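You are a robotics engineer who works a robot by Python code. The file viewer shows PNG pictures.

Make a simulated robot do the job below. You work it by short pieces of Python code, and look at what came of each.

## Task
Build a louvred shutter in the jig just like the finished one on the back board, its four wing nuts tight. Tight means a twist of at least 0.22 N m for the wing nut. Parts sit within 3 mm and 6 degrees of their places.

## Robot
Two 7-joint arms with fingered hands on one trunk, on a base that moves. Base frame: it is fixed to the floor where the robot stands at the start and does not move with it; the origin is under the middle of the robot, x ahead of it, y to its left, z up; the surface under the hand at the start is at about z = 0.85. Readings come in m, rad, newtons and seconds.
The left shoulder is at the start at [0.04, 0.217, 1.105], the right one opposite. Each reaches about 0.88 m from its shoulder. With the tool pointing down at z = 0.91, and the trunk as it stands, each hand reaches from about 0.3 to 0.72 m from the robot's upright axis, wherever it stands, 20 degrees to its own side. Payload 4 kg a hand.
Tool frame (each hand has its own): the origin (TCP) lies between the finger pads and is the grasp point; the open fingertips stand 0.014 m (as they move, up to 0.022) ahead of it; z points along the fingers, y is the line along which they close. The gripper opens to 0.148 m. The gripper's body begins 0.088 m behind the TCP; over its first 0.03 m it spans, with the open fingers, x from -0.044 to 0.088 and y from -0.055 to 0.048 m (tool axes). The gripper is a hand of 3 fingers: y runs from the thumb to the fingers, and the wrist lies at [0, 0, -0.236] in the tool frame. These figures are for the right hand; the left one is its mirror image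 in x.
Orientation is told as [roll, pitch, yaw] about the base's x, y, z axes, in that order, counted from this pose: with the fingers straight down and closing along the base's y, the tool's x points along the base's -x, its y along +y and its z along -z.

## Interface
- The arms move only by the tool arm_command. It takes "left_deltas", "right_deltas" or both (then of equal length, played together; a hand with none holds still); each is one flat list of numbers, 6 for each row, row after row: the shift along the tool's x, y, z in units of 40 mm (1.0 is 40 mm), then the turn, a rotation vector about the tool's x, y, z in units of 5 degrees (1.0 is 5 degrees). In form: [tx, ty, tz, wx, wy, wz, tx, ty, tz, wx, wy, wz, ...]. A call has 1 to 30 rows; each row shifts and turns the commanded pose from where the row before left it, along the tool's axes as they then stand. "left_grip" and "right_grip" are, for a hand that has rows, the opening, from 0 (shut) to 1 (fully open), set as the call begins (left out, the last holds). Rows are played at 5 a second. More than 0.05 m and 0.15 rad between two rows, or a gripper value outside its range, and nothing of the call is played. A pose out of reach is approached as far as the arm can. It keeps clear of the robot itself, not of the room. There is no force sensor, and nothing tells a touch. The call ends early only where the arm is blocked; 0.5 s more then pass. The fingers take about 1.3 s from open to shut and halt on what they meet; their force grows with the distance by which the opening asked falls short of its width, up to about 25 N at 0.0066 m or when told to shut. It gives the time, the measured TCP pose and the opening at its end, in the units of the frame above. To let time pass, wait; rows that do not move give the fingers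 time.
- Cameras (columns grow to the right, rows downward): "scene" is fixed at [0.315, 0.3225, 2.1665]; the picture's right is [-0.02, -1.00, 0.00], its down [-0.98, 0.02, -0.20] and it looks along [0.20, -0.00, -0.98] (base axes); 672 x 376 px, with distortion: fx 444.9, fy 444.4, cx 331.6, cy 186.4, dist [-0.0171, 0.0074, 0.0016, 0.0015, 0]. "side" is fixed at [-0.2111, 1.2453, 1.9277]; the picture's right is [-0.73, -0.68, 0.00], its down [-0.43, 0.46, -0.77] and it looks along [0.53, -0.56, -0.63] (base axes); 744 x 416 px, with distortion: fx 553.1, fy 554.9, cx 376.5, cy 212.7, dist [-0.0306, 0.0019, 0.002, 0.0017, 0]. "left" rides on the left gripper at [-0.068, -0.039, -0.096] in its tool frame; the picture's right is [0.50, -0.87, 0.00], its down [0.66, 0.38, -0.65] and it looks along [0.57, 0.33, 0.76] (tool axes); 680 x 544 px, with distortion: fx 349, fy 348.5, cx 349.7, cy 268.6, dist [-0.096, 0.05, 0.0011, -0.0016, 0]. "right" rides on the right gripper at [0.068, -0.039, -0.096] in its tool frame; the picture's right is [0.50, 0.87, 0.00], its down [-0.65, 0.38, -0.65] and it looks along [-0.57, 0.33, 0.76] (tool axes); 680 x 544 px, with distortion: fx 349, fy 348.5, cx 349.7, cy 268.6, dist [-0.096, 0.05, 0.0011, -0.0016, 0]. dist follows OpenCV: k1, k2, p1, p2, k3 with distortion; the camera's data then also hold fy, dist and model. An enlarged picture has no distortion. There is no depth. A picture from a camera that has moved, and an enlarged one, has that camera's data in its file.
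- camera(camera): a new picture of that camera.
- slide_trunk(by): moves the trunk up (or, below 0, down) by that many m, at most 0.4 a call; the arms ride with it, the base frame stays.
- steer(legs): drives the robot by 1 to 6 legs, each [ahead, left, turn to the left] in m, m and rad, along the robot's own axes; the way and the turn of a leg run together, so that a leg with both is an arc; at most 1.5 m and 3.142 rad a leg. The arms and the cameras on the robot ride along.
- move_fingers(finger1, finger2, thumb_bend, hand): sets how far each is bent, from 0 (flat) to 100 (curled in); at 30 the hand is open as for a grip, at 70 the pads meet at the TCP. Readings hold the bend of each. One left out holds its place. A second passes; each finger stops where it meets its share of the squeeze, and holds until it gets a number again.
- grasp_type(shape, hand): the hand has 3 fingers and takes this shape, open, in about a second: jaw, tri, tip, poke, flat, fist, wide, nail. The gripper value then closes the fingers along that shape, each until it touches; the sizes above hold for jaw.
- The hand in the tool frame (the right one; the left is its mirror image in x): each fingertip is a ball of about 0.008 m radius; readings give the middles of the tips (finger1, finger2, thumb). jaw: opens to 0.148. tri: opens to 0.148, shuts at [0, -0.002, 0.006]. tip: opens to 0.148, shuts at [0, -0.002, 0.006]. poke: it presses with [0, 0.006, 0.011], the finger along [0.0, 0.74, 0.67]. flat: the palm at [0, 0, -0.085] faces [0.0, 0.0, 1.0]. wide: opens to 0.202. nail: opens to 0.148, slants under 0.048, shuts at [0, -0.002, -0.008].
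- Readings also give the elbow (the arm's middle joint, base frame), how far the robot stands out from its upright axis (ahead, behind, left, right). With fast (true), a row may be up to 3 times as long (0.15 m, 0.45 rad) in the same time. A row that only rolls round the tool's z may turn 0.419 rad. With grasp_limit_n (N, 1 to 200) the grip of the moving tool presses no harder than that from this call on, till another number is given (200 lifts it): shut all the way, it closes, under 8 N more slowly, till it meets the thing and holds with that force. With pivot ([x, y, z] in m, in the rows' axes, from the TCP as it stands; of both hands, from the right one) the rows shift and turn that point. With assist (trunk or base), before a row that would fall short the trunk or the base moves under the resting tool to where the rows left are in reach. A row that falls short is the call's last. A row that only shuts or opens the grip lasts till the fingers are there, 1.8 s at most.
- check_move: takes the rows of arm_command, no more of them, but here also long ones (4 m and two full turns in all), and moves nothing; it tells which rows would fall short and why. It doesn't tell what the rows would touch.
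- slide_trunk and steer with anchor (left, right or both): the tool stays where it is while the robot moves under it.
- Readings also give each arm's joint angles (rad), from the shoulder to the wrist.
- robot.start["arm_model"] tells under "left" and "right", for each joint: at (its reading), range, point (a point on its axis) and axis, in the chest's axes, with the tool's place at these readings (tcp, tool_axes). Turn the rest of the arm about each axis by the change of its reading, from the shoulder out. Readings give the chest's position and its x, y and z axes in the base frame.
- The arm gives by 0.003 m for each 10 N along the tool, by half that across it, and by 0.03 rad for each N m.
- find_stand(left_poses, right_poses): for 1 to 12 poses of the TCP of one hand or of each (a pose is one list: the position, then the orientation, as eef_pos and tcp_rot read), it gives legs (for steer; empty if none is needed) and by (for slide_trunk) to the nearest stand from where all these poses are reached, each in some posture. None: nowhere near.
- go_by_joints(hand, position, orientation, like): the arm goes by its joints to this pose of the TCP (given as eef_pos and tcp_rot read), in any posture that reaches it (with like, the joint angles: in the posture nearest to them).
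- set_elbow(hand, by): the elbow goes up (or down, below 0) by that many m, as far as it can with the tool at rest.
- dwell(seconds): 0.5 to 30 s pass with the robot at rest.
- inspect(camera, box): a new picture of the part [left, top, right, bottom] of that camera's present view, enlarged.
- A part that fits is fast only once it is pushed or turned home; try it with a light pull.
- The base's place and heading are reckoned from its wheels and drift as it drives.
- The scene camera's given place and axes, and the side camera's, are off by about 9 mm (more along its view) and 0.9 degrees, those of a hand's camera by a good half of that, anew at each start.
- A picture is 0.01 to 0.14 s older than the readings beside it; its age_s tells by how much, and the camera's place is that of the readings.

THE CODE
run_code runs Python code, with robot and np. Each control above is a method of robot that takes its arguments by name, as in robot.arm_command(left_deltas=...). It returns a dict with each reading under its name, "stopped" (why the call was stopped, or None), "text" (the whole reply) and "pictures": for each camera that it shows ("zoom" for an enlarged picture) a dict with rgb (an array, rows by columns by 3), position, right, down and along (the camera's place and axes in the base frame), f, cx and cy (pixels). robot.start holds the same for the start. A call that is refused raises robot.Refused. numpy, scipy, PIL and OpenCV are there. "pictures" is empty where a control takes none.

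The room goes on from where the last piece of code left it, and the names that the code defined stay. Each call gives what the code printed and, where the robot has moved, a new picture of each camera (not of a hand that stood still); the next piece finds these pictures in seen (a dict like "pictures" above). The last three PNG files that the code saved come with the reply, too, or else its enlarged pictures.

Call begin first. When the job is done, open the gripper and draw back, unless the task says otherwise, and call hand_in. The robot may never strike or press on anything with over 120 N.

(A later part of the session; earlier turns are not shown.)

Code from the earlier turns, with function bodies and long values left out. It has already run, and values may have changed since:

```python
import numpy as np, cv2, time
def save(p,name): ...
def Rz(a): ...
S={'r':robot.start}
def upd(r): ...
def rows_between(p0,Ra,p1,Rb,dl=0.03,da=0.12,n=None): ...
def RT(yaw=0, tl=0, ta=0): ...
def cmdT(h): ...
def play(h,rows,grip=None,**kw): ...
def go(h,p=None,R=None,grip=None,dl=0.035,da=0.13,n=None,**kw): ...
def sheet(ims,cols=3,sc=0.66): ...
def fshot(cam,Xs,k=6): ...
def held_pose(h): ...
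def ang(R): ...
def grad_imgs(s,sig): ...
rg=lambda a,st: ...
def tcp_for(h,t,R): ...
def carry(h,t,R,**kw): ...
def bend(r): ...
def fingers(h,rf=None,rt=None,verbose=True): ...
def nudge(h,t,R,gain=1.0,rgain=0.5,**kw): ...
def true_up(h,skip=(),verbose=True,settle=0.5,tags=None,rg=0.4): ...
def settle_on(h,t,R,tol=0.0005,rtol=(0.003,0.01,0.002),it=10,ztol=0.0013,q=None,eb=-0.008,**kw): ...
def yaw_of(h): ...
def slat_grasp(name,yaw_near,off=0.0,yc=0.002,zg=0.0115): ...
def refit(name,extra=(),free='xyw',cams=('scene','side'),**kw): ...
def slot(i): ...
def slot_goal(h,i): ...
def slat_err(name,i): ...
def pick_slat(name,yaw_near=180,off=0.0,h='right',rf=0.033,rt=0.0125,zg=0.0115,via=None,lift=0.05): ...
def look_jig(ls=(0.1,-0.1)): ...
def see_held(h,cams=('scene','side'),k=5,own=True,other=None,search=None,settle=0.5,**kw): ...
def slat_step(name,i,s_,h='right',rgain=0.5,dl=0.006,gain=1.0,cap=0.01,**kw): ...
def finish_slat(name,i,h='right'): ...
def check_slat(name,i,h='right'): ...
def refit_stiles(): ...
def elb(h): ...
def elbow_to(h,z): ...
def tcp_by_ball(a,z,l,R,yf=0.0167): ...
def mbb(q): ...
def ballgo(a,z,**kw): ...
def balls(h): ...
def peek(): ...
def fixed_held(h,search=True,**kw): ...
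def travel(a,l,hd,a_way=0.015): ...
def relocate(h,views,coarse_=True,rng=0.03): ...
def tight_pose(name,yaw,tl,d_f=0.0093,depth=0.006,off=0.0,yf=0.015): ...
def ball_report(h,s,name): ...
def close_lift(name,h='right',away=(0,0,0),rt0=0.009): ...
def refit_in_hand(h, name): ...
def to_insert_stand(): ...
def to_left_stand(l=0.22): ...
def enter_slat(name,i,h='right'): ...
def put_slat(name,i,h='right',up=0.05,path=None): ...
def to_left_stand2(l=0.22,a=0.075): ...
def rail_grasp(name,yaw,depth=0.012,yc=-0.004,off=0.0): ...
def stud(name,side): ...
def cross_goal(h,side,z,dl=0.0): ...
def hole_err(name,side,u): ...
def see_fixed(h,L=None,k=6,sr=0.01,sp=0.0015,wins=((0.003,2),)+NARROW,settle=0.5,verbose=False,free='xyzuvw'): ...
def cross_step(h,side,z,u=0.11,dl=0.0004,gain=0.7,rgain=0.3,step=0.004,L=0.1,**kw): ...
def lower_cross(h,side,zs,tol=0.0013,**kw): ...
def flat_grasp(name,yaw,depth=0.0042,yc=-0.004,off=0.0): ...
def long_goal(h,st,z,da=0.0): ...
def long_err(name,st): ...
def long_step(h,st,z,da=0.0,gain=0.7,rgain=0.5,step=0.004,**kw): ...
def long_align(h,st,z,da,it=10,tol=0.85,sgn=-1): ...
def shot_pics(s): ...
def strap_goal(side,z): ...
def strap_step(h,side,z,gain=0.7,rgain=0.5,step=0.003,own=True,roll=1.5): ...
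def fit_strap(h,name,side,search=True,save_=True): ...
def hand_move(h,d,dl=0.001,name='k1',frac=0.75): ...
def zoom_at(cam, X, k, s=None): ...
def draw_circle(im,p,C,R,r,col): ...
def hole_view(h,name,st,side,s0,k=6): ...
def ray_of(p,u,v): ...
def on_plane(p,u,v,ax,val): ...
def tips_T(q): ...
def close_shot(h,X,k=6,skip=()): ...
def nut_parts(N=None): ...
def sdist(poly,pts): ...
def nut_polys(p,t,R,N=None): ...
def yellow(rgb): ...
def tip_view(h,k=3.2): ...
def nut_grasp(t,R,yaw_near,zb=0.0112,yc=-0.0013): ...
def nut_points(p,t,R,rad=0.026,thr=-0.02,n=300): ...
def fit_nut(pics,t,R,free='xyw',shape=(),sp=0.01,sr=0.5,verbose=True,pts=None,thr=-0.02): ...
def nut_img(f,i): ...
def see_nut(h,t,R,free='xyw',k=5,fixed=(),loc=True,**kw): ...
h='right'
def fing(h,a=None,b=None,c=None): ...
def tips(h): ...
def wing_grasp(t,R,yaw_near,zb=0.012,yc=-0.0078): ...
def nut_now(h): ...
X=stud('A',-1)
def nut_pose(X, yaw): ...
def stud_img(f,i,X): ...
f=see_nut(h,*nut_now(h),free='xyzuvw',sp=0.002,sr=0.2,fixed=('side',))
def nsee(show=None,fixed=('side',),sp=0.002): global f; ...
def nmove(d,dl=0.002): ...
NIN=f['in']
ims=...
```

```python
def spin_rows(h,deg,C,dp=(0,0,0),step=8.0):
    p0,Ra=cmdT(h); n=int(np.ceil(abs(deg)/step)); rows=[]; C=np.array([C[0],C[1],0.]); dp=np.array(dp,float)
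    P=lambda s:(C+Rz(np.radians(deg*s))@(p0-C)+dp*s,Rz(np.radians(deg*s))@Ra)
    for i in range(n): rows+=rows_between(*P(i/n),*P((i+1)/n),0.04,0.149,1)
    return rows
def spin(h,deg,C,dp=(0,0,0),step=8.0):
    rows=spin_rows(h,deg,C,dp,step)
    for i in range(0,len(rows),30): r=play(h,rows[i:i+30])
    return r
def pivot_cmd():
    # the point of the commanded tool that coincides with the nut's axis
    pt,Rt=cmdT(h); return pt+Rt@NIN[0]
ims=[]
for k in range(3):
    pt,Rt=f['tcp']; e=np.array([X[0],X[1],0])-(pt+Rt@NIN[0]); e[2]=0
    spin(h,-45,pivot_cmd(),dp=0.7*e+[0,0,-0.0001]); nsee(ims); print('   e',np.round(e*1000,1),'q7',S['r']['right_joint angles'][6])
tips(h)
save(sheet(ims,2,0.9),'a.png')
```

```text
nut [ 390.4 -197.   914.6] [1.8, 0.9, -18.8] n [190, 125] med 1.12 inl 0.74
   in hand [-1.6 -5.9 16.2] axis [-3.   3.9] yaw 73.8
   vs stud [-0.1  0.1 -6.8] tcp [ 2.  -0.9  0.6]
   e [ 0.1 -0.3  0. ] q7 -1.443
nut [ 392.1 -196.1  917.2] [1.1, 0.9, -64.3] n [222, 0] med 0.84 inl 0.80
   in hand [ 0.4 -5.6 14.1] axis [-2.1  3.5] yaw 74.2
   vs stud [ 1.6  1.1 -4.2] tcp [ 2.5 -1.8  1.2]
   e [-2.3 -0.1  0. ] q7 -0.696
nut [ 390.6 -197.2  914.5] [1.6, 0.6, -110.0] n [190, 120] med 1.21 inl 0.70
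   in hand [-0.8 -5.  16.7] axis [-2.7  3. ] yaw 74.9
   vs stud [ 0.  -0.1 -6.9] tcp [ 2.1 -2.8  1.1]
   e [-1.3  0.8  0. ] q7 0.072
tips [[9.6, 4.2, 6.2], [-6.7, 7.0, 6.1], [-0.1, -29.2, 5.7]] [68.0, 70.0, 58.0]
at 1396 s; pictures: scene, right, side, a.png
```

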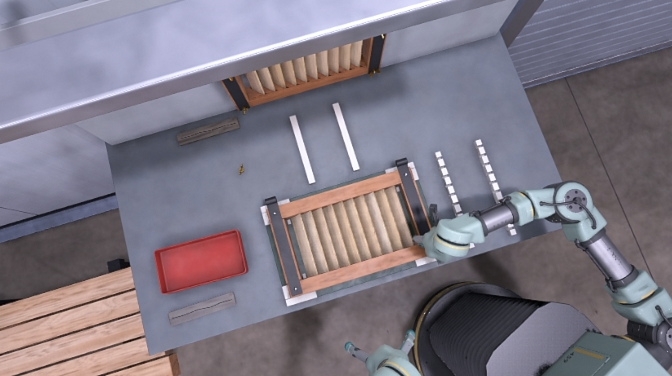

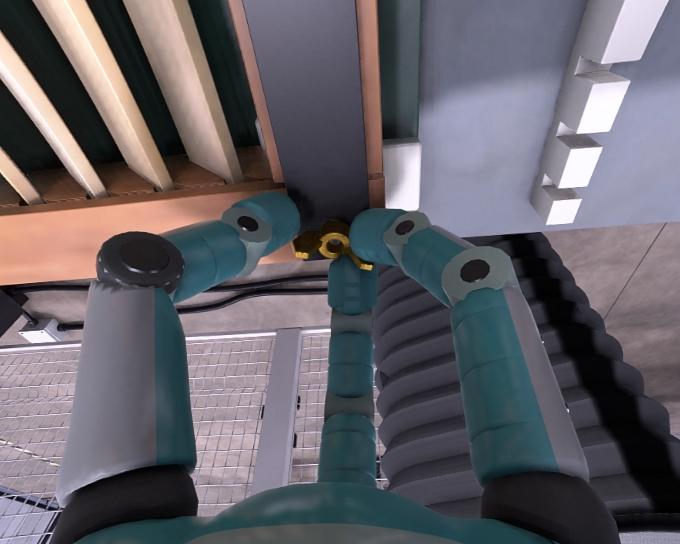

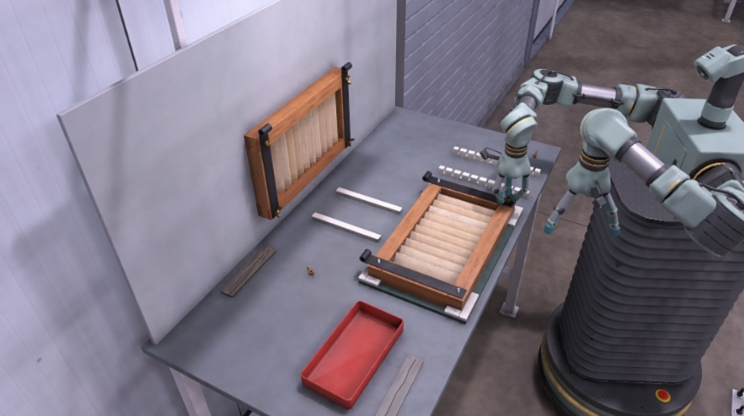

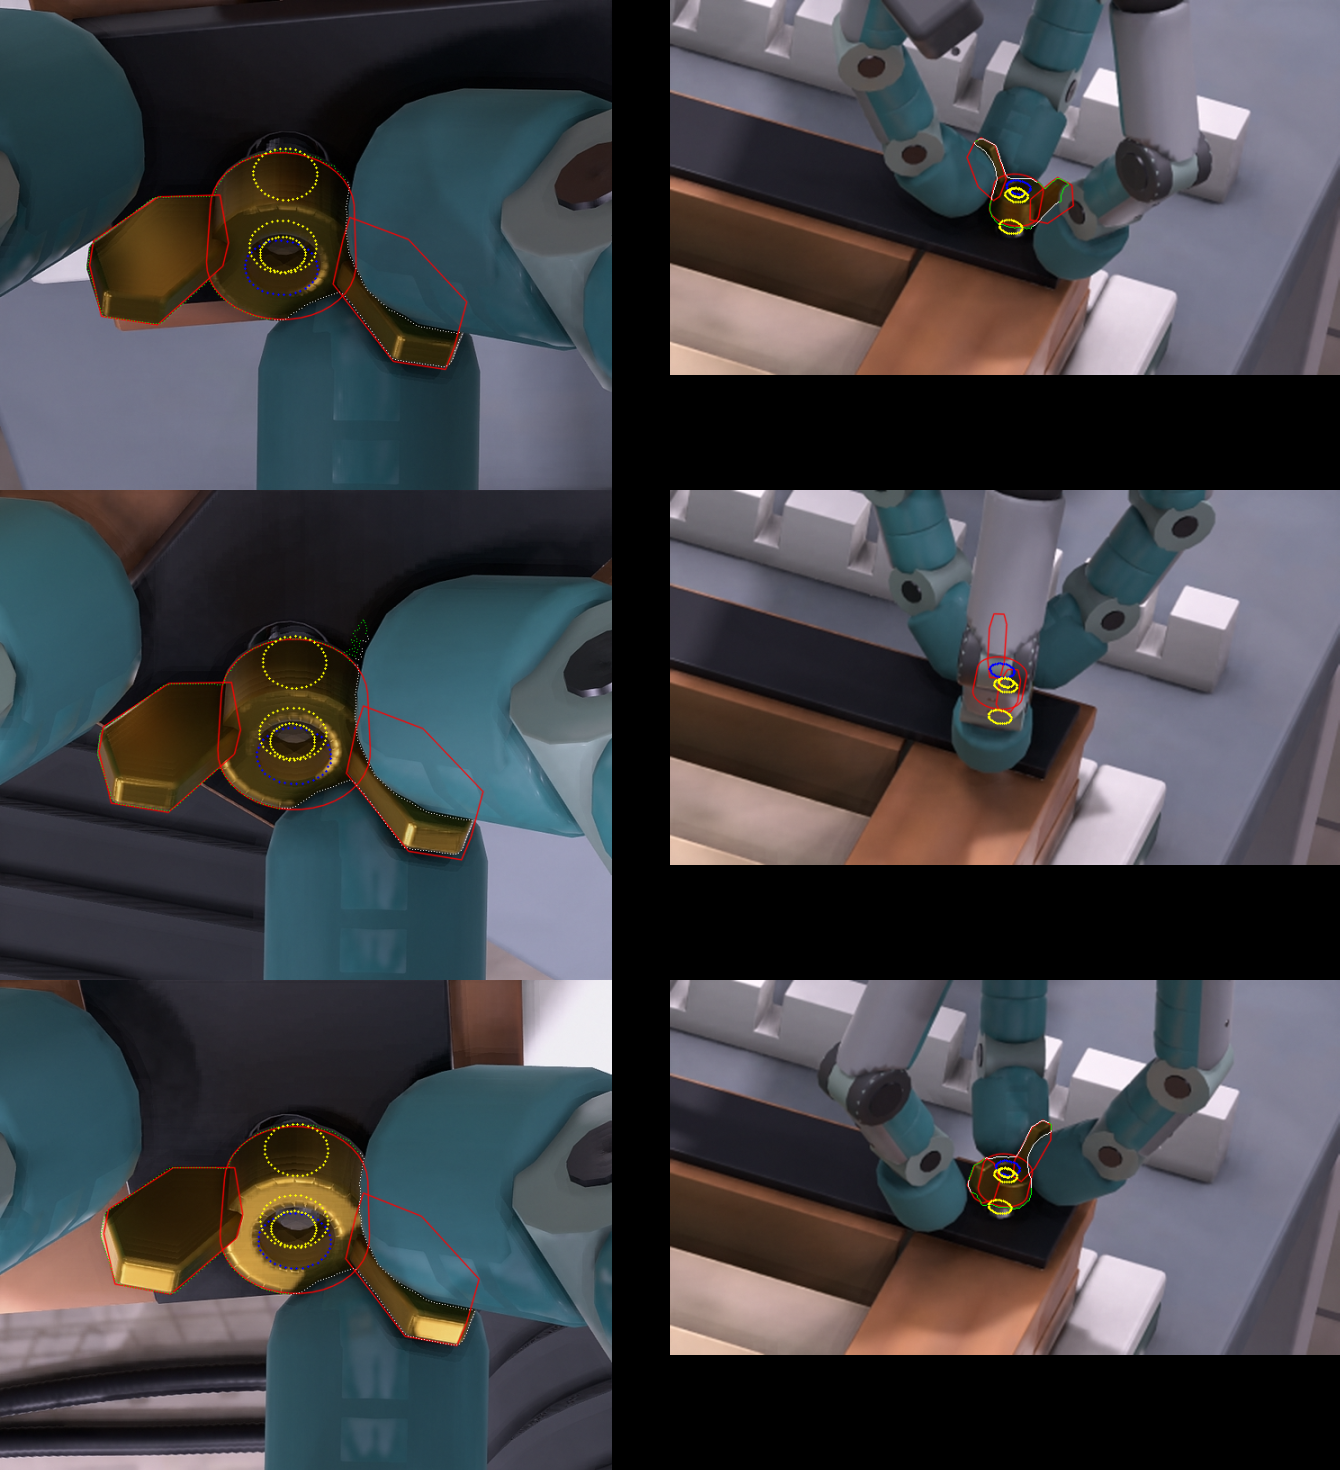

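```python
NS={'z':0.9145,'yaw':-110.0}
def on_stud(show=None,dyaw=0,dz=0,fixed=(),free='zw',k=5):
    global f
    t=np.array([X[0],X[1],NS['z']+dz]); f=see_nut(h,t,Rz(np.radians(NS['yaw']+dyaw)),free=free,sp=0.003,sr=0.6,fixed=fixed,k=k)
    y=np.degrees(np.arctan2(f['R'][1,0],f['R'][0,0])); y+=180*np.round((NS['yaw']+dyaw-y)/180)
    NS.update(z=f['t'][2],yaw=y); print('   z %.2f yaw %.1f'%(NS['z']*1000,y),'tcp-cmd',np.round((f['tcp'][0]-cmdT(h)[0])*1000,1),'q7',S['r'][h+'_joint angles'][6])
    if show is not None: show+=[stud_img(f,i,X) for i in range(len(f['pics']))]
    return f
ims=[]; on_stud(ims)
for k in range(3):
    pt,Rt=f['tcp']; e=np.array([X[0],X[1],0])-(pt+Rt@NIN[0]); e[2]=0
    spin(h,-47,pivot_cmd(),dp=0.6*e+[0,0,-0.0001]); on_stud(ims,-47); print('   e',np.round(e*1000,1))
tips(h)
save(sheet(ims,2,0.9),'a.png')
```

```text
nut [ 390.5 -197.1  914.7] [0.0, 0.0, -109.7] n [188] med 1.46 inl 0.64
   in hand [-0.9 -5.  16.5] axis [-1.3  2.1] yaw 74.6
   z 914.73 yaw -109.7 tcp-cmd [ 2.1 -2.8  1.1] q7 0.072
!! off by [ 2.6 -4.1  1.4] [-0. -0.  0.]
[]
nut [ 390.5 -197.1  914.6] [0.0, 0.0, -155.6] n [188] med 3.13 inl 0.30
   in hand [-2.1 -4.8 18.1] axis [-1.5  2.1] yaw 73.4
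   z 914.55 yaw -155.6 tcp-cmd [ 1.7 -4.4  2.6] q7 0.862
   e [0.  1.3 0. ]
nut [ 390.5 -197.1  914. ] [0.0, 0.0, 156.8] n [164] med 2.19 inl 0.48
   in hand [-0.  -4.9 17.6] axis [-1.4  2.2] yaw 74.5
   z 913.96 yaw -203.2 tcp-cmd [ 1.4 -2.9  1.8] q7 1.611
   e [0.5 2.1 0. ]
nut [ 390.5 -197.1  914. ] [0.0, 0.0, 115.6] n [154] med 3.85 inl 0.38
   in hand [-0.9 -5.  17.5] axis [-1.6  2.1] yaw 68.6
   z 913.97 yaw -244.4 tcp-cmd [ 0.7 -2.2  1.7] q7 2.454
   e [ 0.6 -0.6  0. ]
tips [[10.9, 3.2, 5.4], [-4.9, 5.7, 5.7], [0.2, -26.4, 5.5]] [68.0, 70.0, 60.0]
at 1401 s; pictures: scene, right, side, a.png
```

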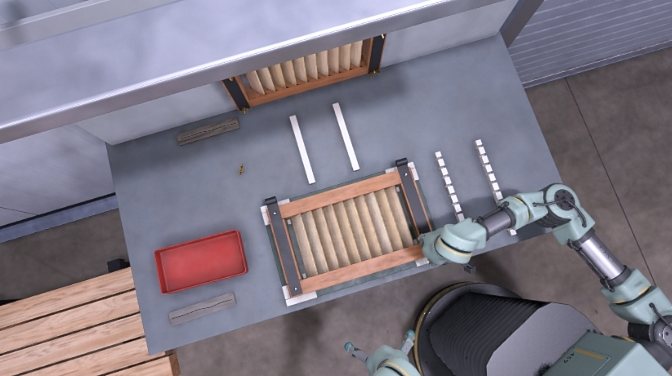

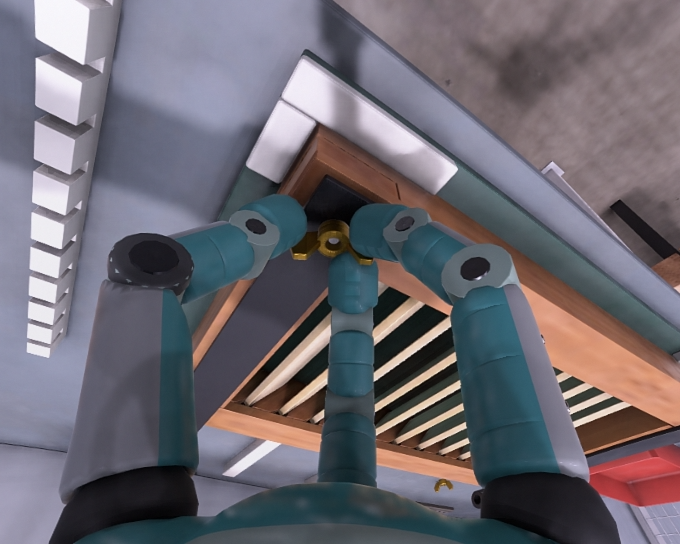

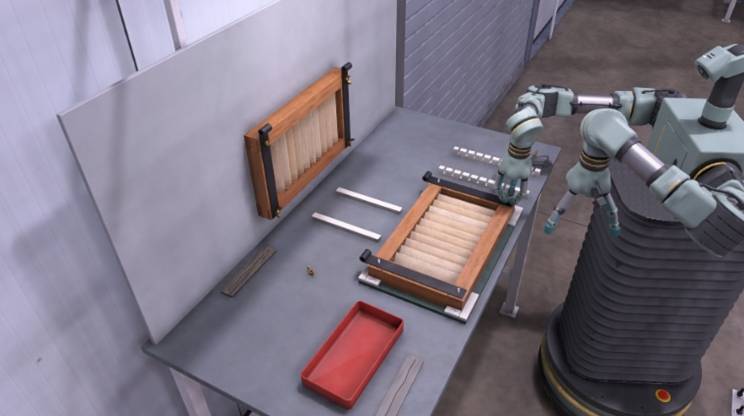

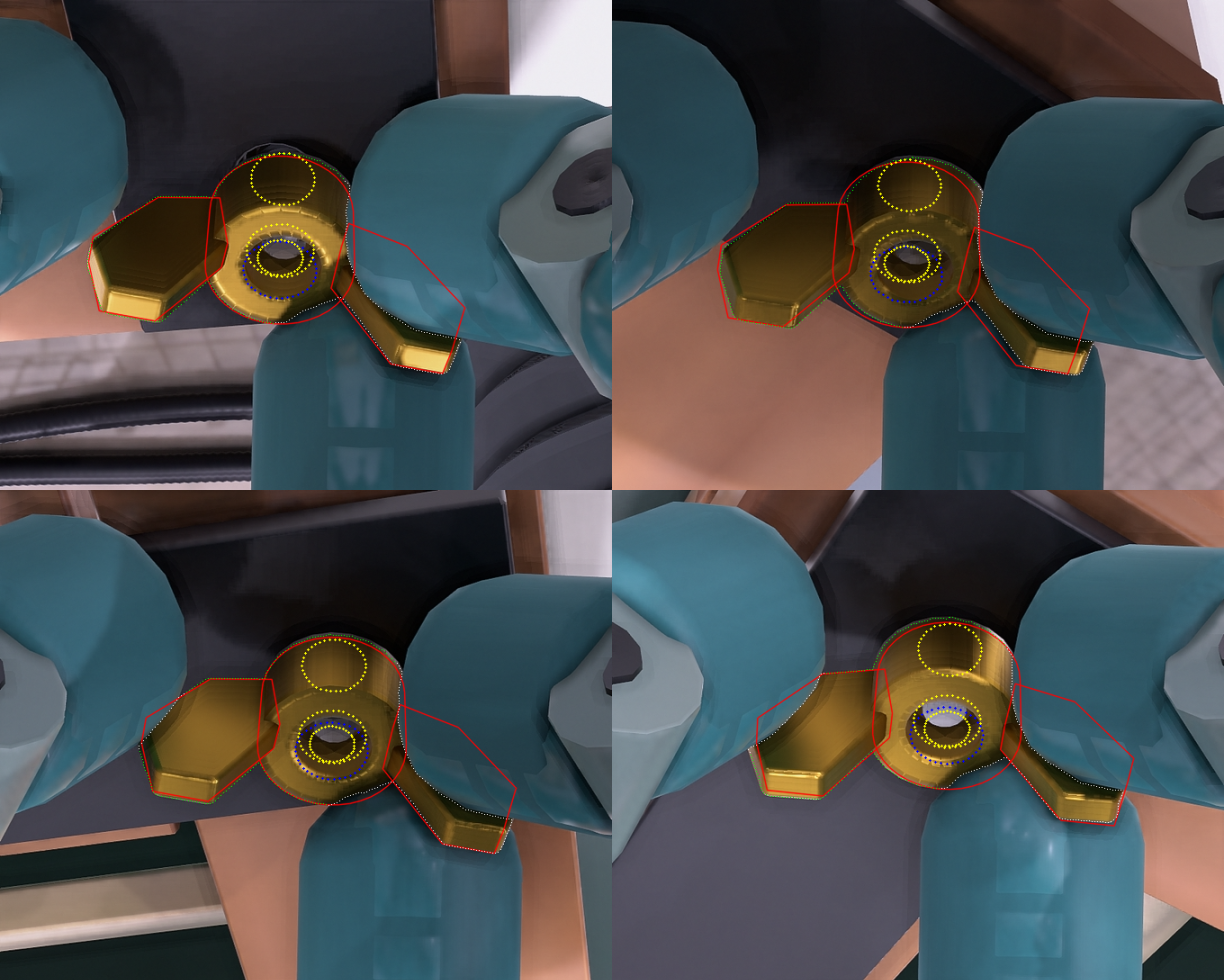

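```python
spin(h,12,pivot_cmd(),dp=[0,0,0.001])
fingers(h,0.018,0.036); upd(robot.dwell(seconds=0.5)); tips(h)
p,R=cmdT(h); go(h,p+[0,0,0.04],R,dl=0.01)
ims=[]; on_stud(ims,fixed=('side',),free='xyzuvw')
s=true_up(h); p,R=cmdT(h); print(p,ang(R))
play(h,[[0]*6],grasp_limit_n=200)
for b in (20,10,0):
    fing(h,None,None,b); upd(robot.dwell(seconds=0.5)); tips(h)
save(sheet(ims,2,1.0),'a.png')
```

```text
tips [[16.1, 8.4, 5.5], [-12.9, 7.6, 6.4], [0.4, -37.2, 6.2]] [64.0, 66.0, 54.0]
tips [[16.7, 9.9, 5.8], [-15.8, 8.7, 5.7], [0.4, -37.2, 6.2]] [64.0, 65.0, 54.0]
nut [ 390.1 -197.6  914.5] [1.6, 0.5, 116.1] n [409, 271] med 1.01 inl 0.73
   in hand [ 1.6 -6.1 58.2] axis [-3.   2.8] yaw 79.9
   z 914.50 yaw -243.9 tcp-cmd [ 1.7 -2.8  2. ] q7 2.236
true-cmd [ 1.8 -2.7  2.  -3.4  0.9  1.4] n 1404 med 0.20 inl 0.92
[ 0.38920187 -0.19367854  0.97293551] [ 177.86    1.49 -164.  ]
tips [[17.4, 9.8, 6.8], [-15.8, 8.7, 5.7], [0.2, -83.0, 4.1]] [64.0, 64.0, 34.0]
tips [[17.4, 9.8, 6.8], [-15.8, 8.7, 5.7], [-0.2, -96.0, -1.4]] [64.0, 64.0, 30.0]
tips [[17.4, 9.8, 6.8], [-15.8, 8.7, 5.7], [-0.3, -107.9, -10.0]] [64.0, 64.0, 17.0]
tips [[17.4, 9.8, 6.8], [-15.8, 8.7, 5.7], [0.0, -109.8, -11.0]] [64.0, 64.0, 20.0]
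tips [[17.4, 9.8, 6.8], [-15.8, 8.7, 5.7], [0.0, -116.6, -17.3]] [64.0, 64.0, 8.0]
tips [[17.4, 9.8, 6.8], [-15.8, 8.7, 5.7], [0.0, -116.6, -17.3]] [64.0, 64.0, 10.0]
at 1411 s; pictures: scene, right, side, a.png
```

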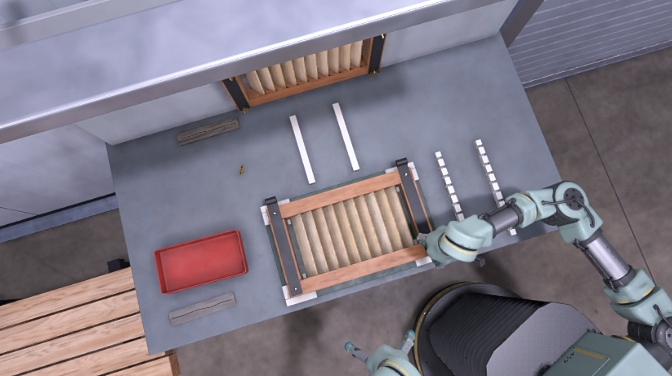

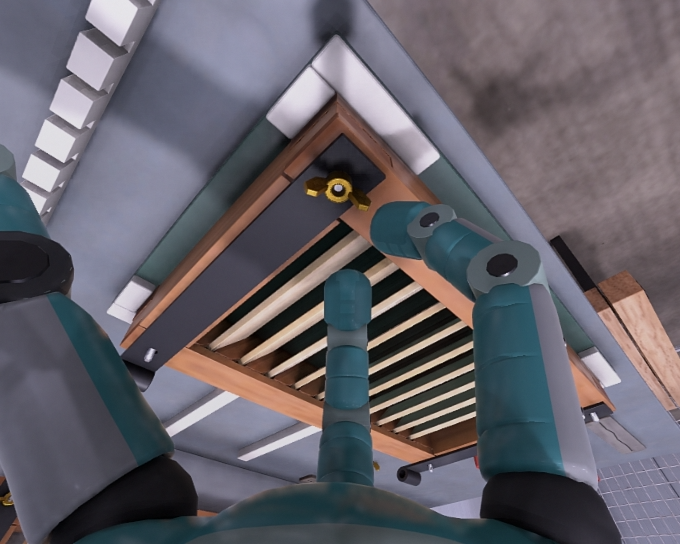

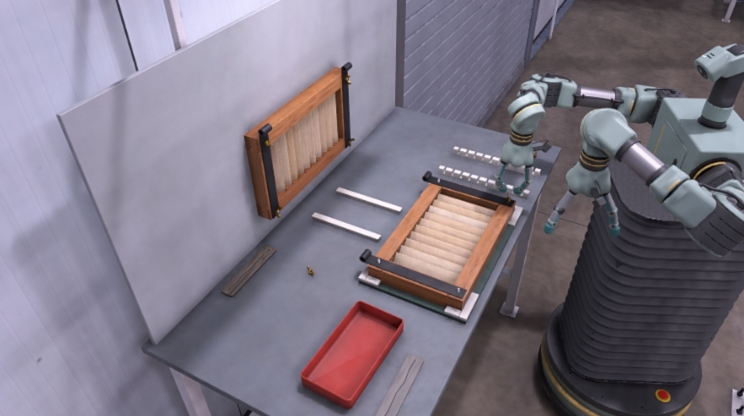

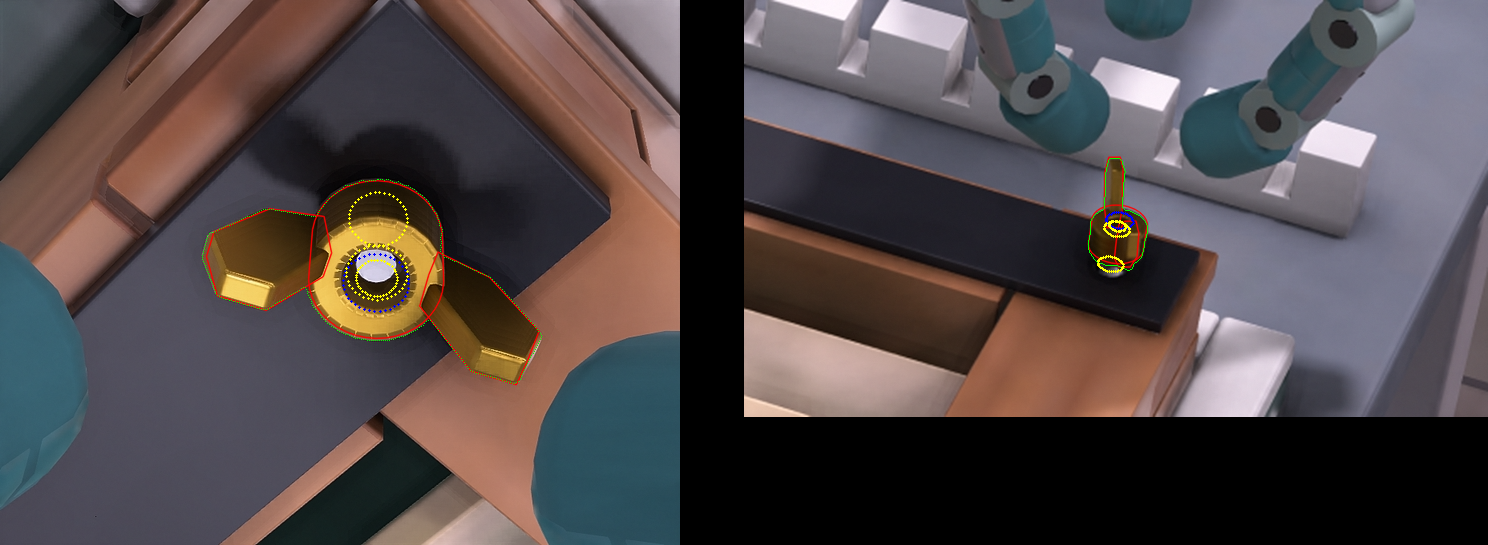

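```python
RF=0.0162; ZB=0.012
fingers(h,RF,None); upd(robot.dwell(seconds=0.5)); T0=tips(h)
PC=np.array([0,0.5*(RF+0.0013),0])
def key_pose(yaw,z,off=(0,0)):
    R=RT(yaw); return np.array([X[0]+off[0],X[1]+off[1],z+0.0058])-R@PC,R
def defl():
    T_=np.array(S['r'][h+'_fingertips'])*1000; r0=(RF+0.0013)*1000
    return np.round([T_[0,:2]@[0.5,-0.866],T_[1,:2]@[0.5,0.866],T_[0,:2]@[0.866,0.5]-r0,T_[1,:2]@[-0.866,0.5]-r0,T_[0,2]-5.8,T_[1,2]-5.8],1)
K={'yaw':16.0}
def roll(deg):
    n=int(np.ceil(abs(deg)/23.5)); 
    if n: play(h,[[0,0,0,0,0,-deg/n/5]]*n)
    K['yaw']+=deg
def kspin(deg,dp=(0,0,0)):
    pt,Rt=cmdT(h); spin(h,deg,pt+Rt@PC,dp=np.array(dp,float)+[0,0,deg/360*0.001]); K['yaw']+=deg
def enter(top=275,lead=56):
    y=NS['yaw']+lead; y+=180*np.floor((top-y)/180)
    roll(y-K['yaw']); go(h,*key_pose(y,NS['z']+0.031),dl=0.02); s=true_up(h,verbose=False)
    go(h,*key_pose(y,NS['z']+ZB),dl=0.008); K['yaw']=y
    K['off']=180*np.round((y-lead-NS['yaw'])/180)
def leave():
    kspin(14); p,R=cmdT(h); go(h,[p[0],p[1],NS['z']+0.031+0.0058],R,dl=0.01)
def klook(show=None,**kw):
    pred=min(NS['yaw'],K['yaw']-K['off']-36); on_stud(show,pred-NS['yaw'],(pred-NS['yaw'])/360*0.001,**kw)
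    pt,Rt=f['tcp']; c=pt+Rt@PC-[X[0],X[1],NS['z']+0.0058]; K['c']=c
    print('   hand yaw %.1f lead %.1f'%(K['yaw'],K['yaw']-K['off']-NS['yaw']),'centre',np.round(c*1000,1),'defl',defl())
go(h,*key_pose(16,NS['z']+0.04),dl=0.01)
NS['z']=0.9142
enter(); ims=[]; klook(ims)
for k in range(3):
    kspin(-24); print(K['yaw'],defl())
klook(ims)
save(sheet(ims,2,1.0),'a.png')
```

```text
tips [[15.1, 8.9, 6.4], [-14.8, 9.9, 5.9], [0.0, -116.6, -17.3]] [65.0, 65.0, 10.0]
tips [[15.1, 8.9, 6.4], [-14.8, 9.9, 5.9], [0.3, -112.8, -14.8]] [65.0, 65.0, 29.0]
nut [ 390.5 -197.1  914.5] [0.0, 0.0, 116.6] n [215] med 1.40 inl 0.61
   in hand [-0.2  8.5 18.3] axis [ 0.2 -0. ] yaw 55.5
   z 914.53 yaw -243.4 tcp-cmd [ 0.1 -0.3  0.9] q7 -0.328
   hand yaw 172.1 lead 55.5 centre [ 0.1 -0.3 12.5] defl [-0.2  1.2  0.   0.3  0.6  0.1]
148.1065537220461 [ 1.1 -0.7 -0.2  1.7 -0.1 -0.1]
124.1065537220461 [-1.   0.6  0.2 -1.1  0.3  1.5]
100.1065537220461 [ 2.6  0.8  0.6  0.7  0.4 -1.1]
nut [ 390.5 -197.1  914.4] [0.0, 0.0, 62.8] n [178] med 2.18 inl 0.47
   in hand [-2.4  8.5 18.3] axis [ 0.1 -0.1] yaw 37.1
   z 914.41 yaw -297.2 tcp-cmd [ 0.1 -2.4  0.9] q7 0.866
   hand yaw 100.1 lead 37.3 centre [ 0.1 -2.3 12.5] defl [ 2.6  0.8  0.6  0.7  0.4 -1.1]
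at 1422 s; pictures: scene, right, side, a.png
```

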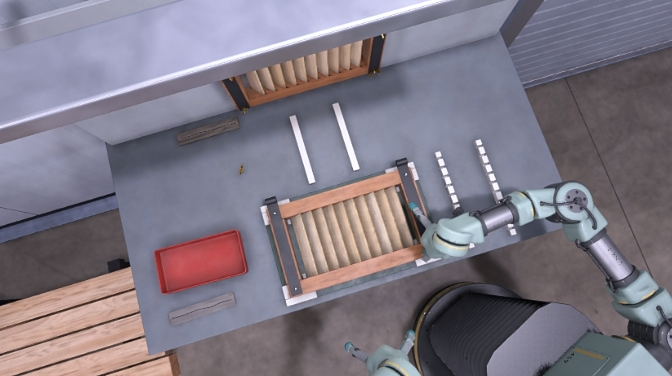

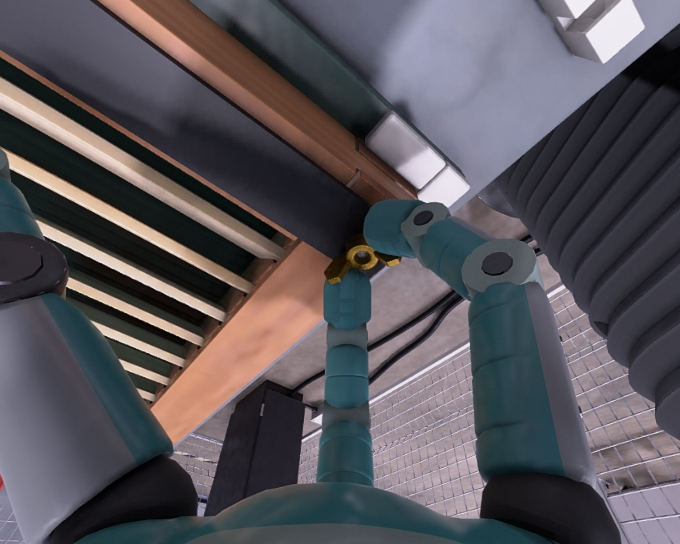

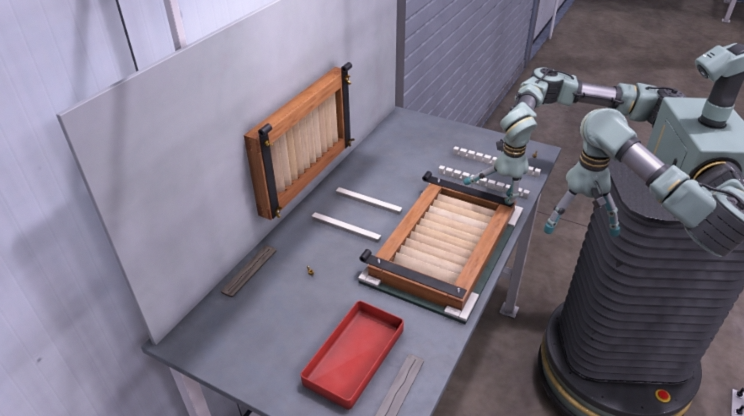

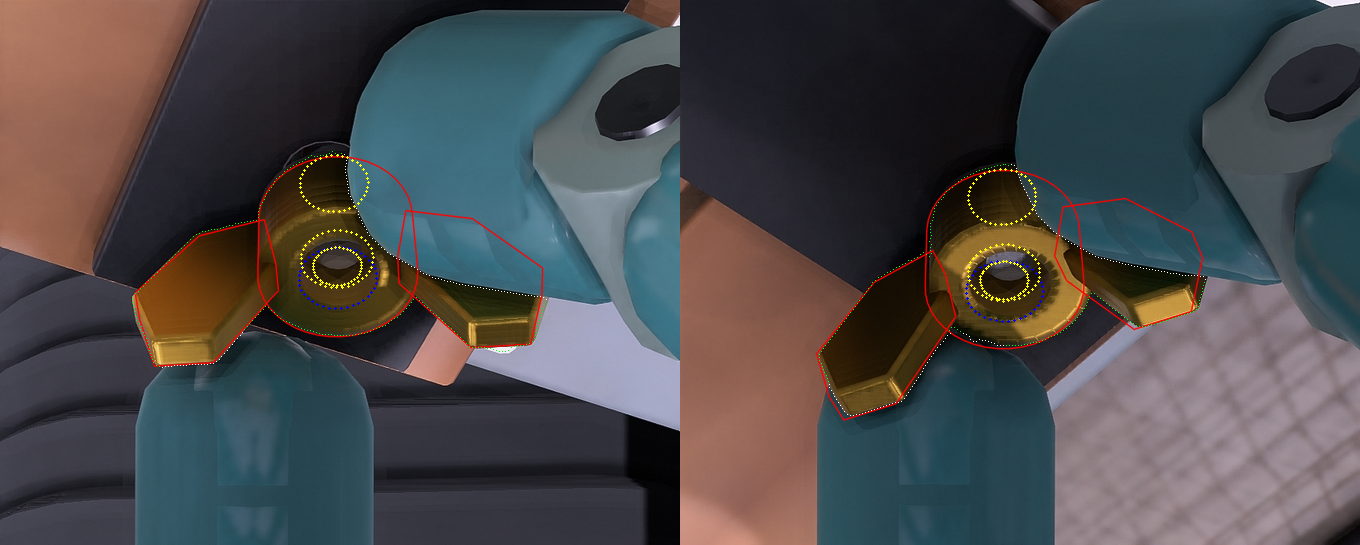

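```python
def run_to(ye,step=24,lim=3.5,verbose=False):
    while K['yaw']>ye+0.5:
        kspin(-min(step,K['yaw']-ye)); d=defl()
        if verbose: print(round(K['yaw']),d)
        if max(d[0],d[1])>lim or d[0]+d[1]>lim+1 or S['r'].get('stopped'):
            print('load at',round(K['yaw']),d); return False
    return True
ims=[]
ok=run_to(30,verbose=True); klook(ims)
for k in range(2):
    if not ok: break
    leave(); enter(); klook(ims); ok=run_to(30); klook(ims)
save(sheet(ims,2,0.9),'a.png')
```

```text
76 [-2.1 -1.8 -0.9  3.   0.  -1.1]
52 [-3.7 -1.1  0.7 -3.5  1.  -1.3]
30 [ 1.4  0.4  1.1  1.7  0.6 -0.3]
nut [ 390.5 -197.1  913.7] [0.0, 0.0, -4.8] n [178] med 1.20 inl 0.66
   in hand [-1.5 10.7 19.7] axis [0.1 0.2] yaw 34.8
   z 913.66 yaw -364.7 tcp-cmd [-0.2 -2.4  1.7] q7 2.018
   hand yaw 30.0 lead 34.7 centre [-0.3 -2.4 13.9] defl [ 1.4  0.4  1.1  1.7  0.6 -0.3]
nut [ 390.5 -197.1  914. ] [0.0, 0.0, -4.6] n [222] med 0.96 inl 0.74
   in hand [ 0.6  7.6 18.2] axis [-0.1  0.2] yaw 55.8
   z 914.03 yaw -364.6 tcp-cmd [ 0.5 -1.1  0.7] q7 -1.3
   hand yaw 231.3 lead 55.9 centre [ 0.5 -1.1 12.4] defl [ 0.3  0.8 -0.8  0.1  0.6  0.1]
nut [ 390.5 -197.1  913.1] [0.0, 0.0, 173.2] n [154] med 1.36 inl 0.60
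   in hand [-1.  10.8 18.8] axis [-0.1  0. ] yaw 37.0
   z 913.06 yaw -546.9 tcp-cmd [ 0.1 -2.3  0.9] q7 2.021
   hand yaw 30.0 lead 36.9 centre [ 0.1 -2.3 13. ] defl [-0.8  0.   0.5 -0.5 -0.5  1.2]
nut [ 390.5 -197.1  913.8] [0.0, 0.0, 168.1] n [218] med 1.07 inl 0.77
   in hand [ 0.2  8.3 16.6] axis [-0.  -0.1] yaw 61.3
   z 913.85 yaw -551.9 tcp-cmd [ 0.2 -0.5 -0.4] q7 -1.267
   hand yaw 229.1 lead 61.1 centre [ 0.2 -0.5 10.8] defl [-0.8 -0.2  0.5 -0.3 -0.5 -0.1]
nut [ 390.5 -197.1  912.6] [0.0, 0.0, -12.6] n [178] med 2.77 inl 0.43
   in hand [ 0.2  9.3 18.9] axis [0.1 0.1] yaw 42.7
   z 912.62 yaw -732.6 tcp-cmd [ 0.5 -0.3  1.2] q7 2.026
   hand yaw 30.0 lead 42.6 centre [ 0.5 -0.3 13.1] defl [-1.8 -0.8 -0.5 -2.   0.6  1.1]
at 1459 s; pictures: scene, right, side, a.png
```

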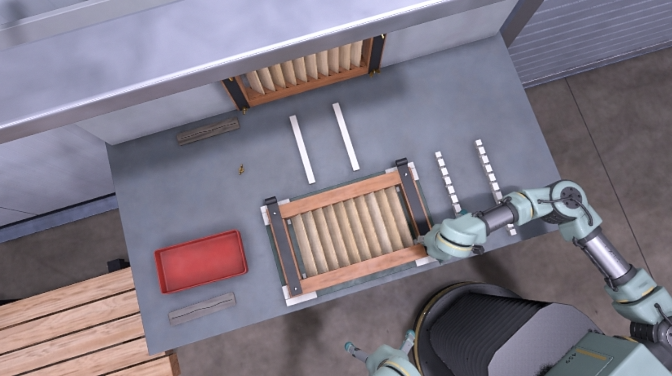

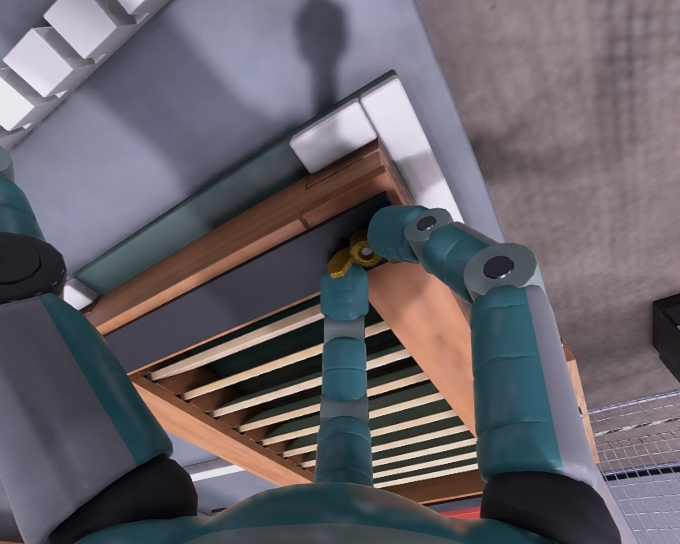

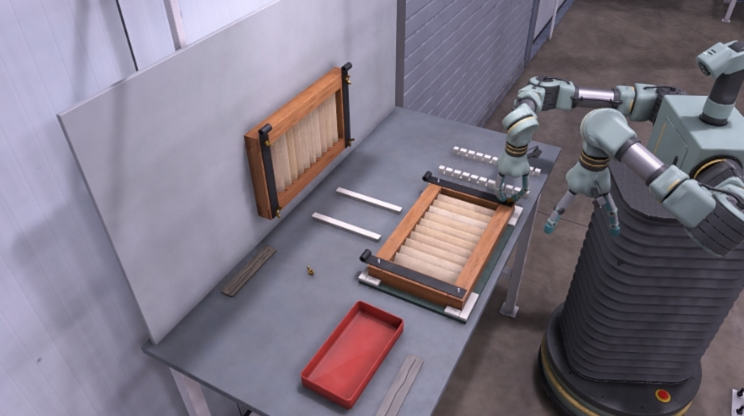

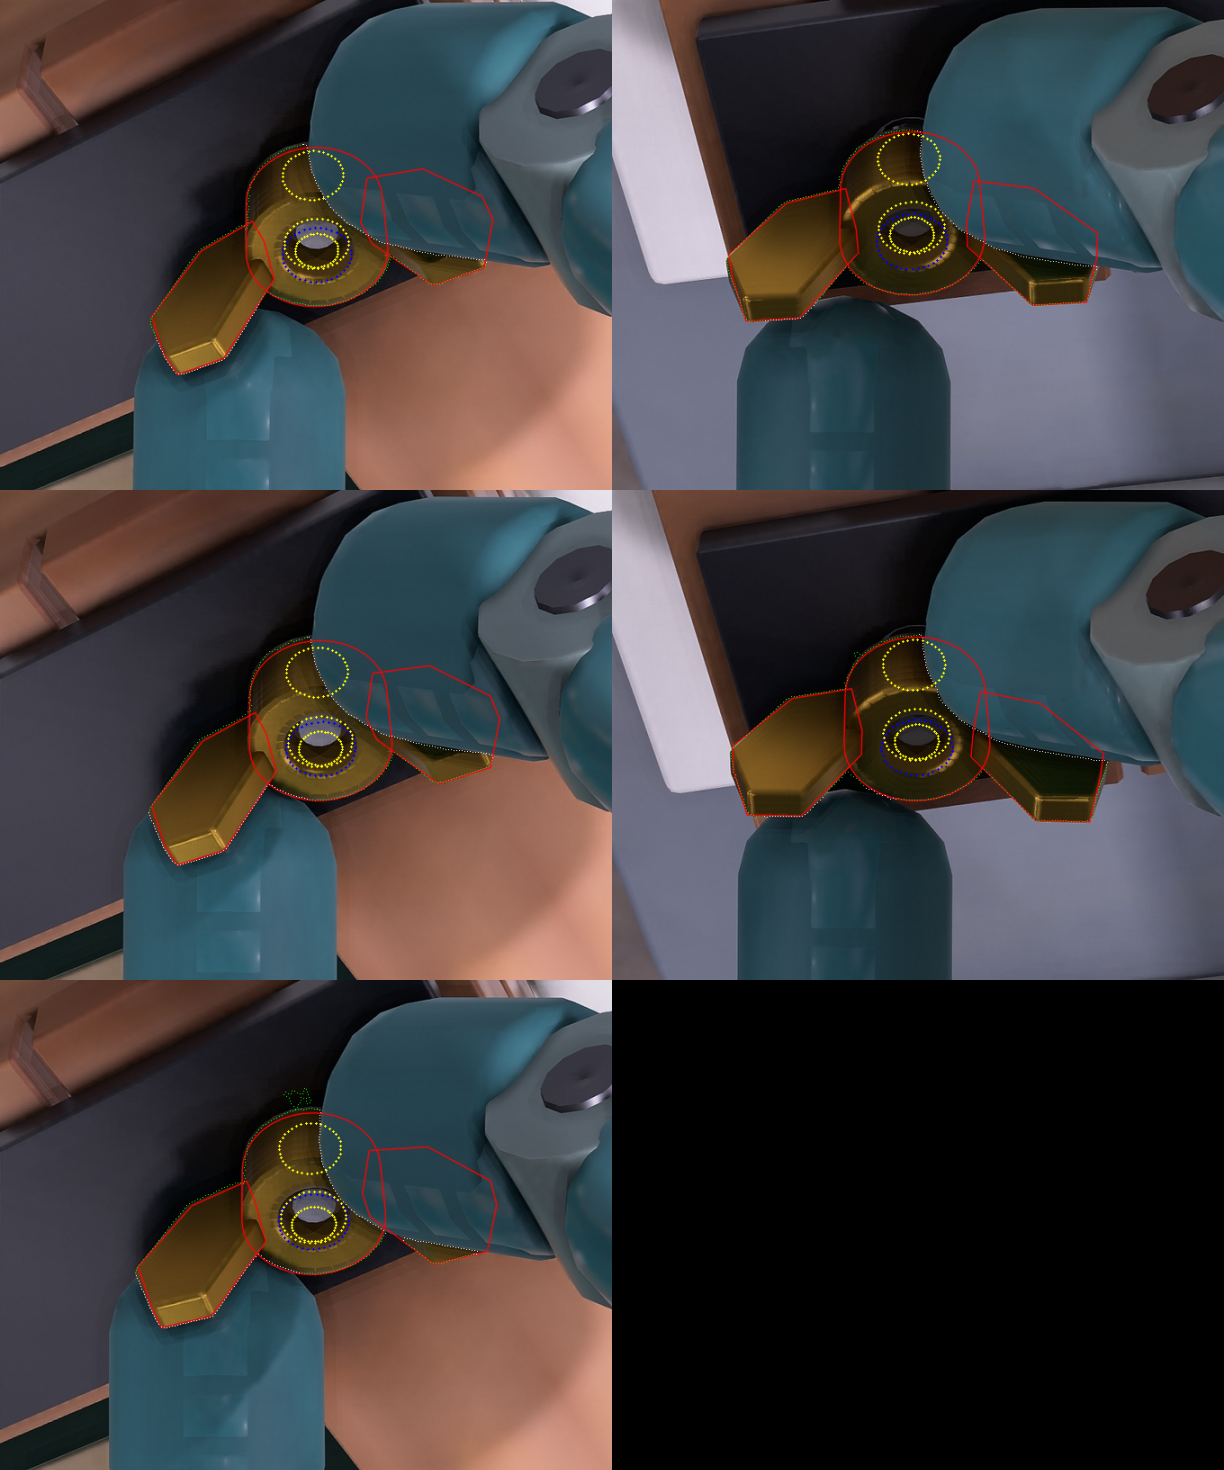

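```python
def run_to(ye,step=32,lim=3.0,verbose=False):
    while K['yaw']>ye+0.5:
        kspin(-min(step,K['yaw']-ye)); d=defl()
        if max(d[0],d[1])>lim-1 or verbose: upd(robot.dwell(seconds=0.5)); d=defl()
        if verbose: print(round(K['yaw']),d)
        if max(d[0],d[1])>lim or d[0]+d[1]>lim+1 or S['r'].get('stopped'):
            print('load at',round(K['yaw']),d); return False
    return True
ims=[]
for k in range(4):
    leave(); enter(); ok=run_to(30); klook(ims)
    if not ok: break
save(sheet(ims,2,0.9),'a.png')
```

```text
nut [ 390.5 -197.1  912. ] [0.0, 0.0, 161.6] n [222] med 3.32 inl 0.38
   in hand [-1.7 10.4 17.5] axis [-0.2  0.1] yaw 48.4
   z 912.04 yaw -918.4 tcp-cmd [-0.6 -2.3 -0.4] q7 2.066
   hand yaw 30.0 lead 48.4 centre [-0.6 -2.3 11.7] defl [-5.  -2.3 -0.4 -0.7  1.1  0.6]
nut [ 390.5 -197.1  911.6] [0.0, 0.0, -15.9] n [171] med 2.14 inl 0.50
   in hand [-1.2 10.2 17.7] axis [0.2 0.2] yaw 46.2
   z 911.57 yaw -1095.9 tcp-cmd [-0.2 -1.9 -0.1] q7 2.08
   hand yaw 30.0 lead 45.9 centre [-0.2 -1.9 11.9] defl [-3.3 -0.6  0.7 -1.   1.4  0.6]
nut [ 390.5 -197.1  911. ] [0.0, 0.0, 162.3] n [188] med 1.25 inl 0.59
   in hand [-0.8 10.1 18.8] axis [0.1 0.2] yaw 47.7
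   z 911.05 yaw -1277.7 tcp-cmd [ 0.  -1.7  0.9] q7 2.098
   hand yaw 30.0 lead 47.7 centre [ 0.1 -1.7 13. ] defl [-4.5 -2.5  1.1 -1.8  0.  -1.5]
nut [ 390.5 -197.1  910.6] [0.0, 0.0, -2.0] n [188] med 1.57 inl 0.59
   in hand [ 0.6  9.8 18.3] axis [-0.   0.1] yaw 32.3
   z 910.56 yaw -1442.0 tcp-cmd [ 1.1 -0.6  0.5] q7 2.117
   hand yaw 30.0 lead 32.0 centre [ 1.1 -0.6 12.5] defl [ 1.4 -4.3 -0.4  2.2 -0.3  0.5]
at 1519 s; pictures: scene, side, a.png
```

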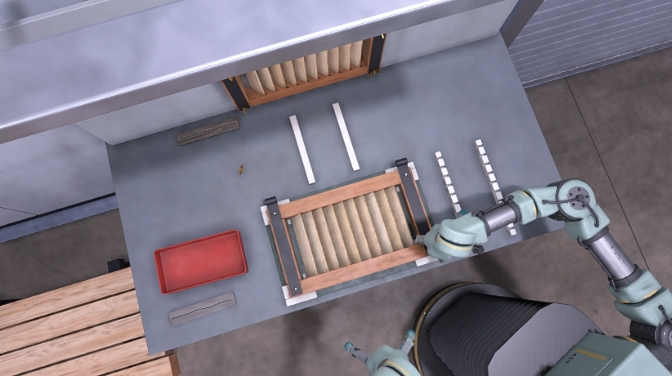

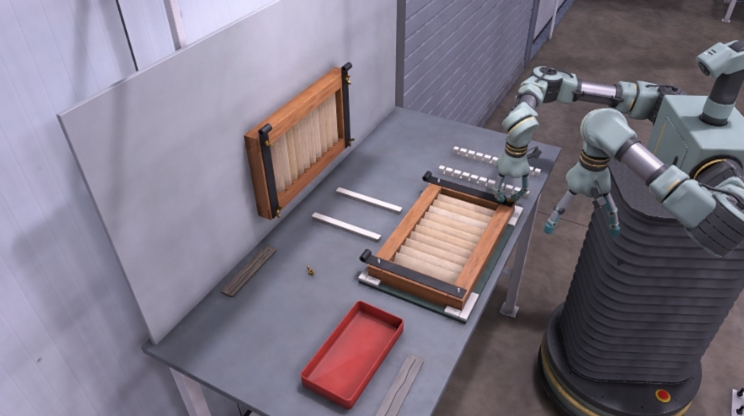

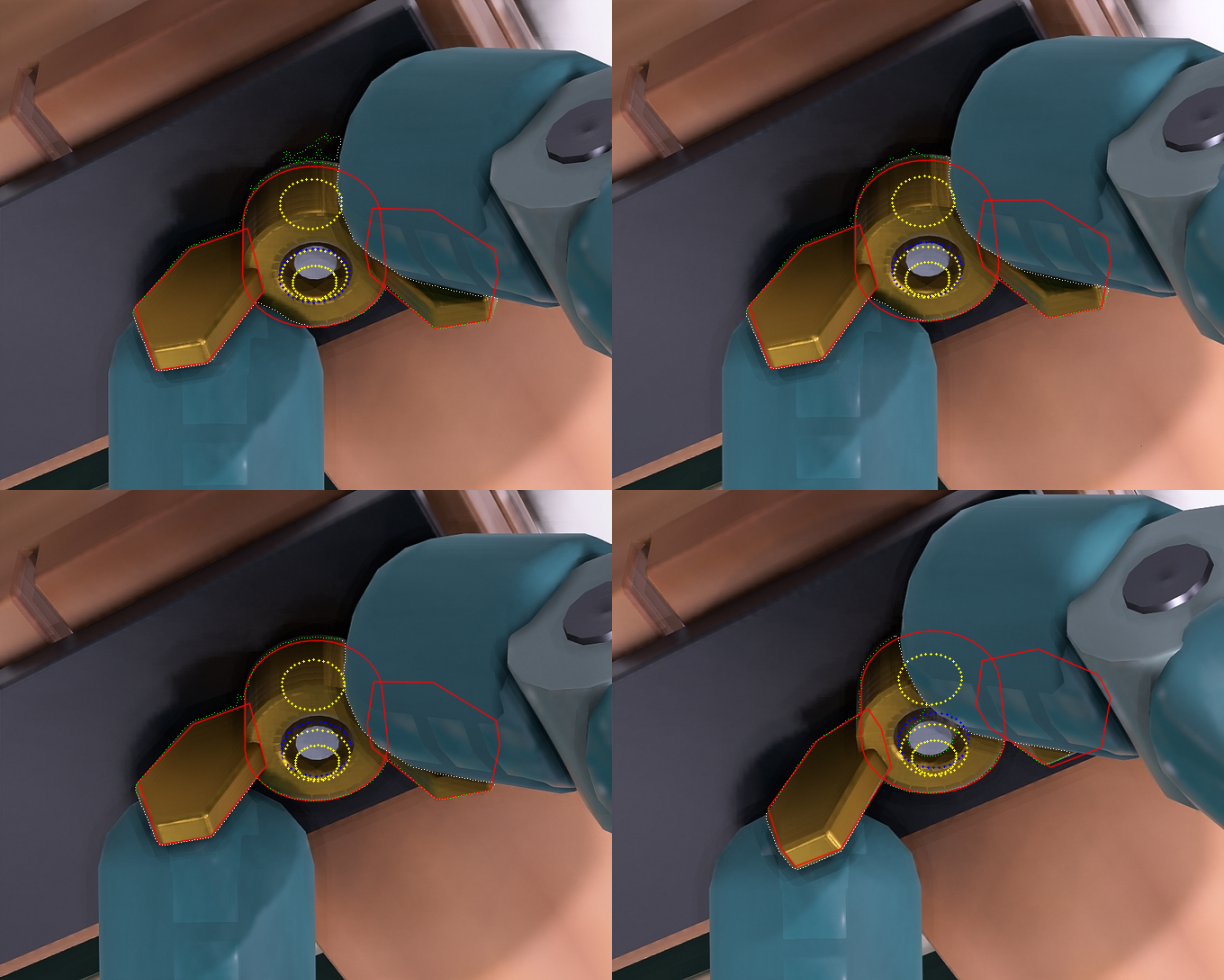

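```python
for k in range(3):
    upd(robot.dwell(seconds=0.5)); print(defl())
leave(); print('left',defl())
for k in range(3):
    upd(robot.dwell(seconds=0.5)); print(defl())
for k in range(3):
    kspin(32); print('free',defl())
for k in range(3):
    kspin(-32); print('free',defl())
ims=[]; on_stud(ims,fixed=('side',),free='xyzuvw')
z=fshot('side',[np.array([X[0],X[1],0.915])],20); ims.append(z.pic(0)['rgb'])
save(sheet(ims,2,1.0),'a.png')
```

```text
[-2.3  1.5  1.9 -1.5  0.3 -0.3]
[ 5.5 -1.7 -4.3  3.5  0.3 -0.9]
[ 0.8 -0.4 -0.1 -0.5  0.5  0. ]
left [-0.1 -0.4 -0.2 -0.5  0.   0. ]
[-0.1 -0.4 -0.2 -0.5  0.   0. ]
[-0.1 -0.4 -0.2 -0.5  0.   0. ]
[-0.1 -0.4 -0.2 -0.5  0.   0. ]
free [-0.1 -0.4 -0.2 -0.5  0.   0. ]
free [-0.1 -0.4 -0.2 -0.5  0.   0. ]
free [-0.1 -0.4 -0.2 -0.5  0.   0. ]
free [-0.1 -0.4 -0.2 -0.5  0.   0. ]
free [-0.1 -0.4 -0.2 -0.5  0.   0. ]
free [-0.1 -0.4 -0.2 -0.5  0.   0. ]
nut [ 390.  -197.5  910.4] [-1.8, -0.2, -13.0] n [245, 275] med 1.38 inl 0.62
   in hand [ 1.2 10.8 37. ] axis [-1.5  1.2] yaw 56.9
   z 910.37 yaw -1453.0 tcp-cmd [ 1.6 -1.1  0. ] q7 1.868
at 1531 s; pictures: scene, right, side, a.png
```

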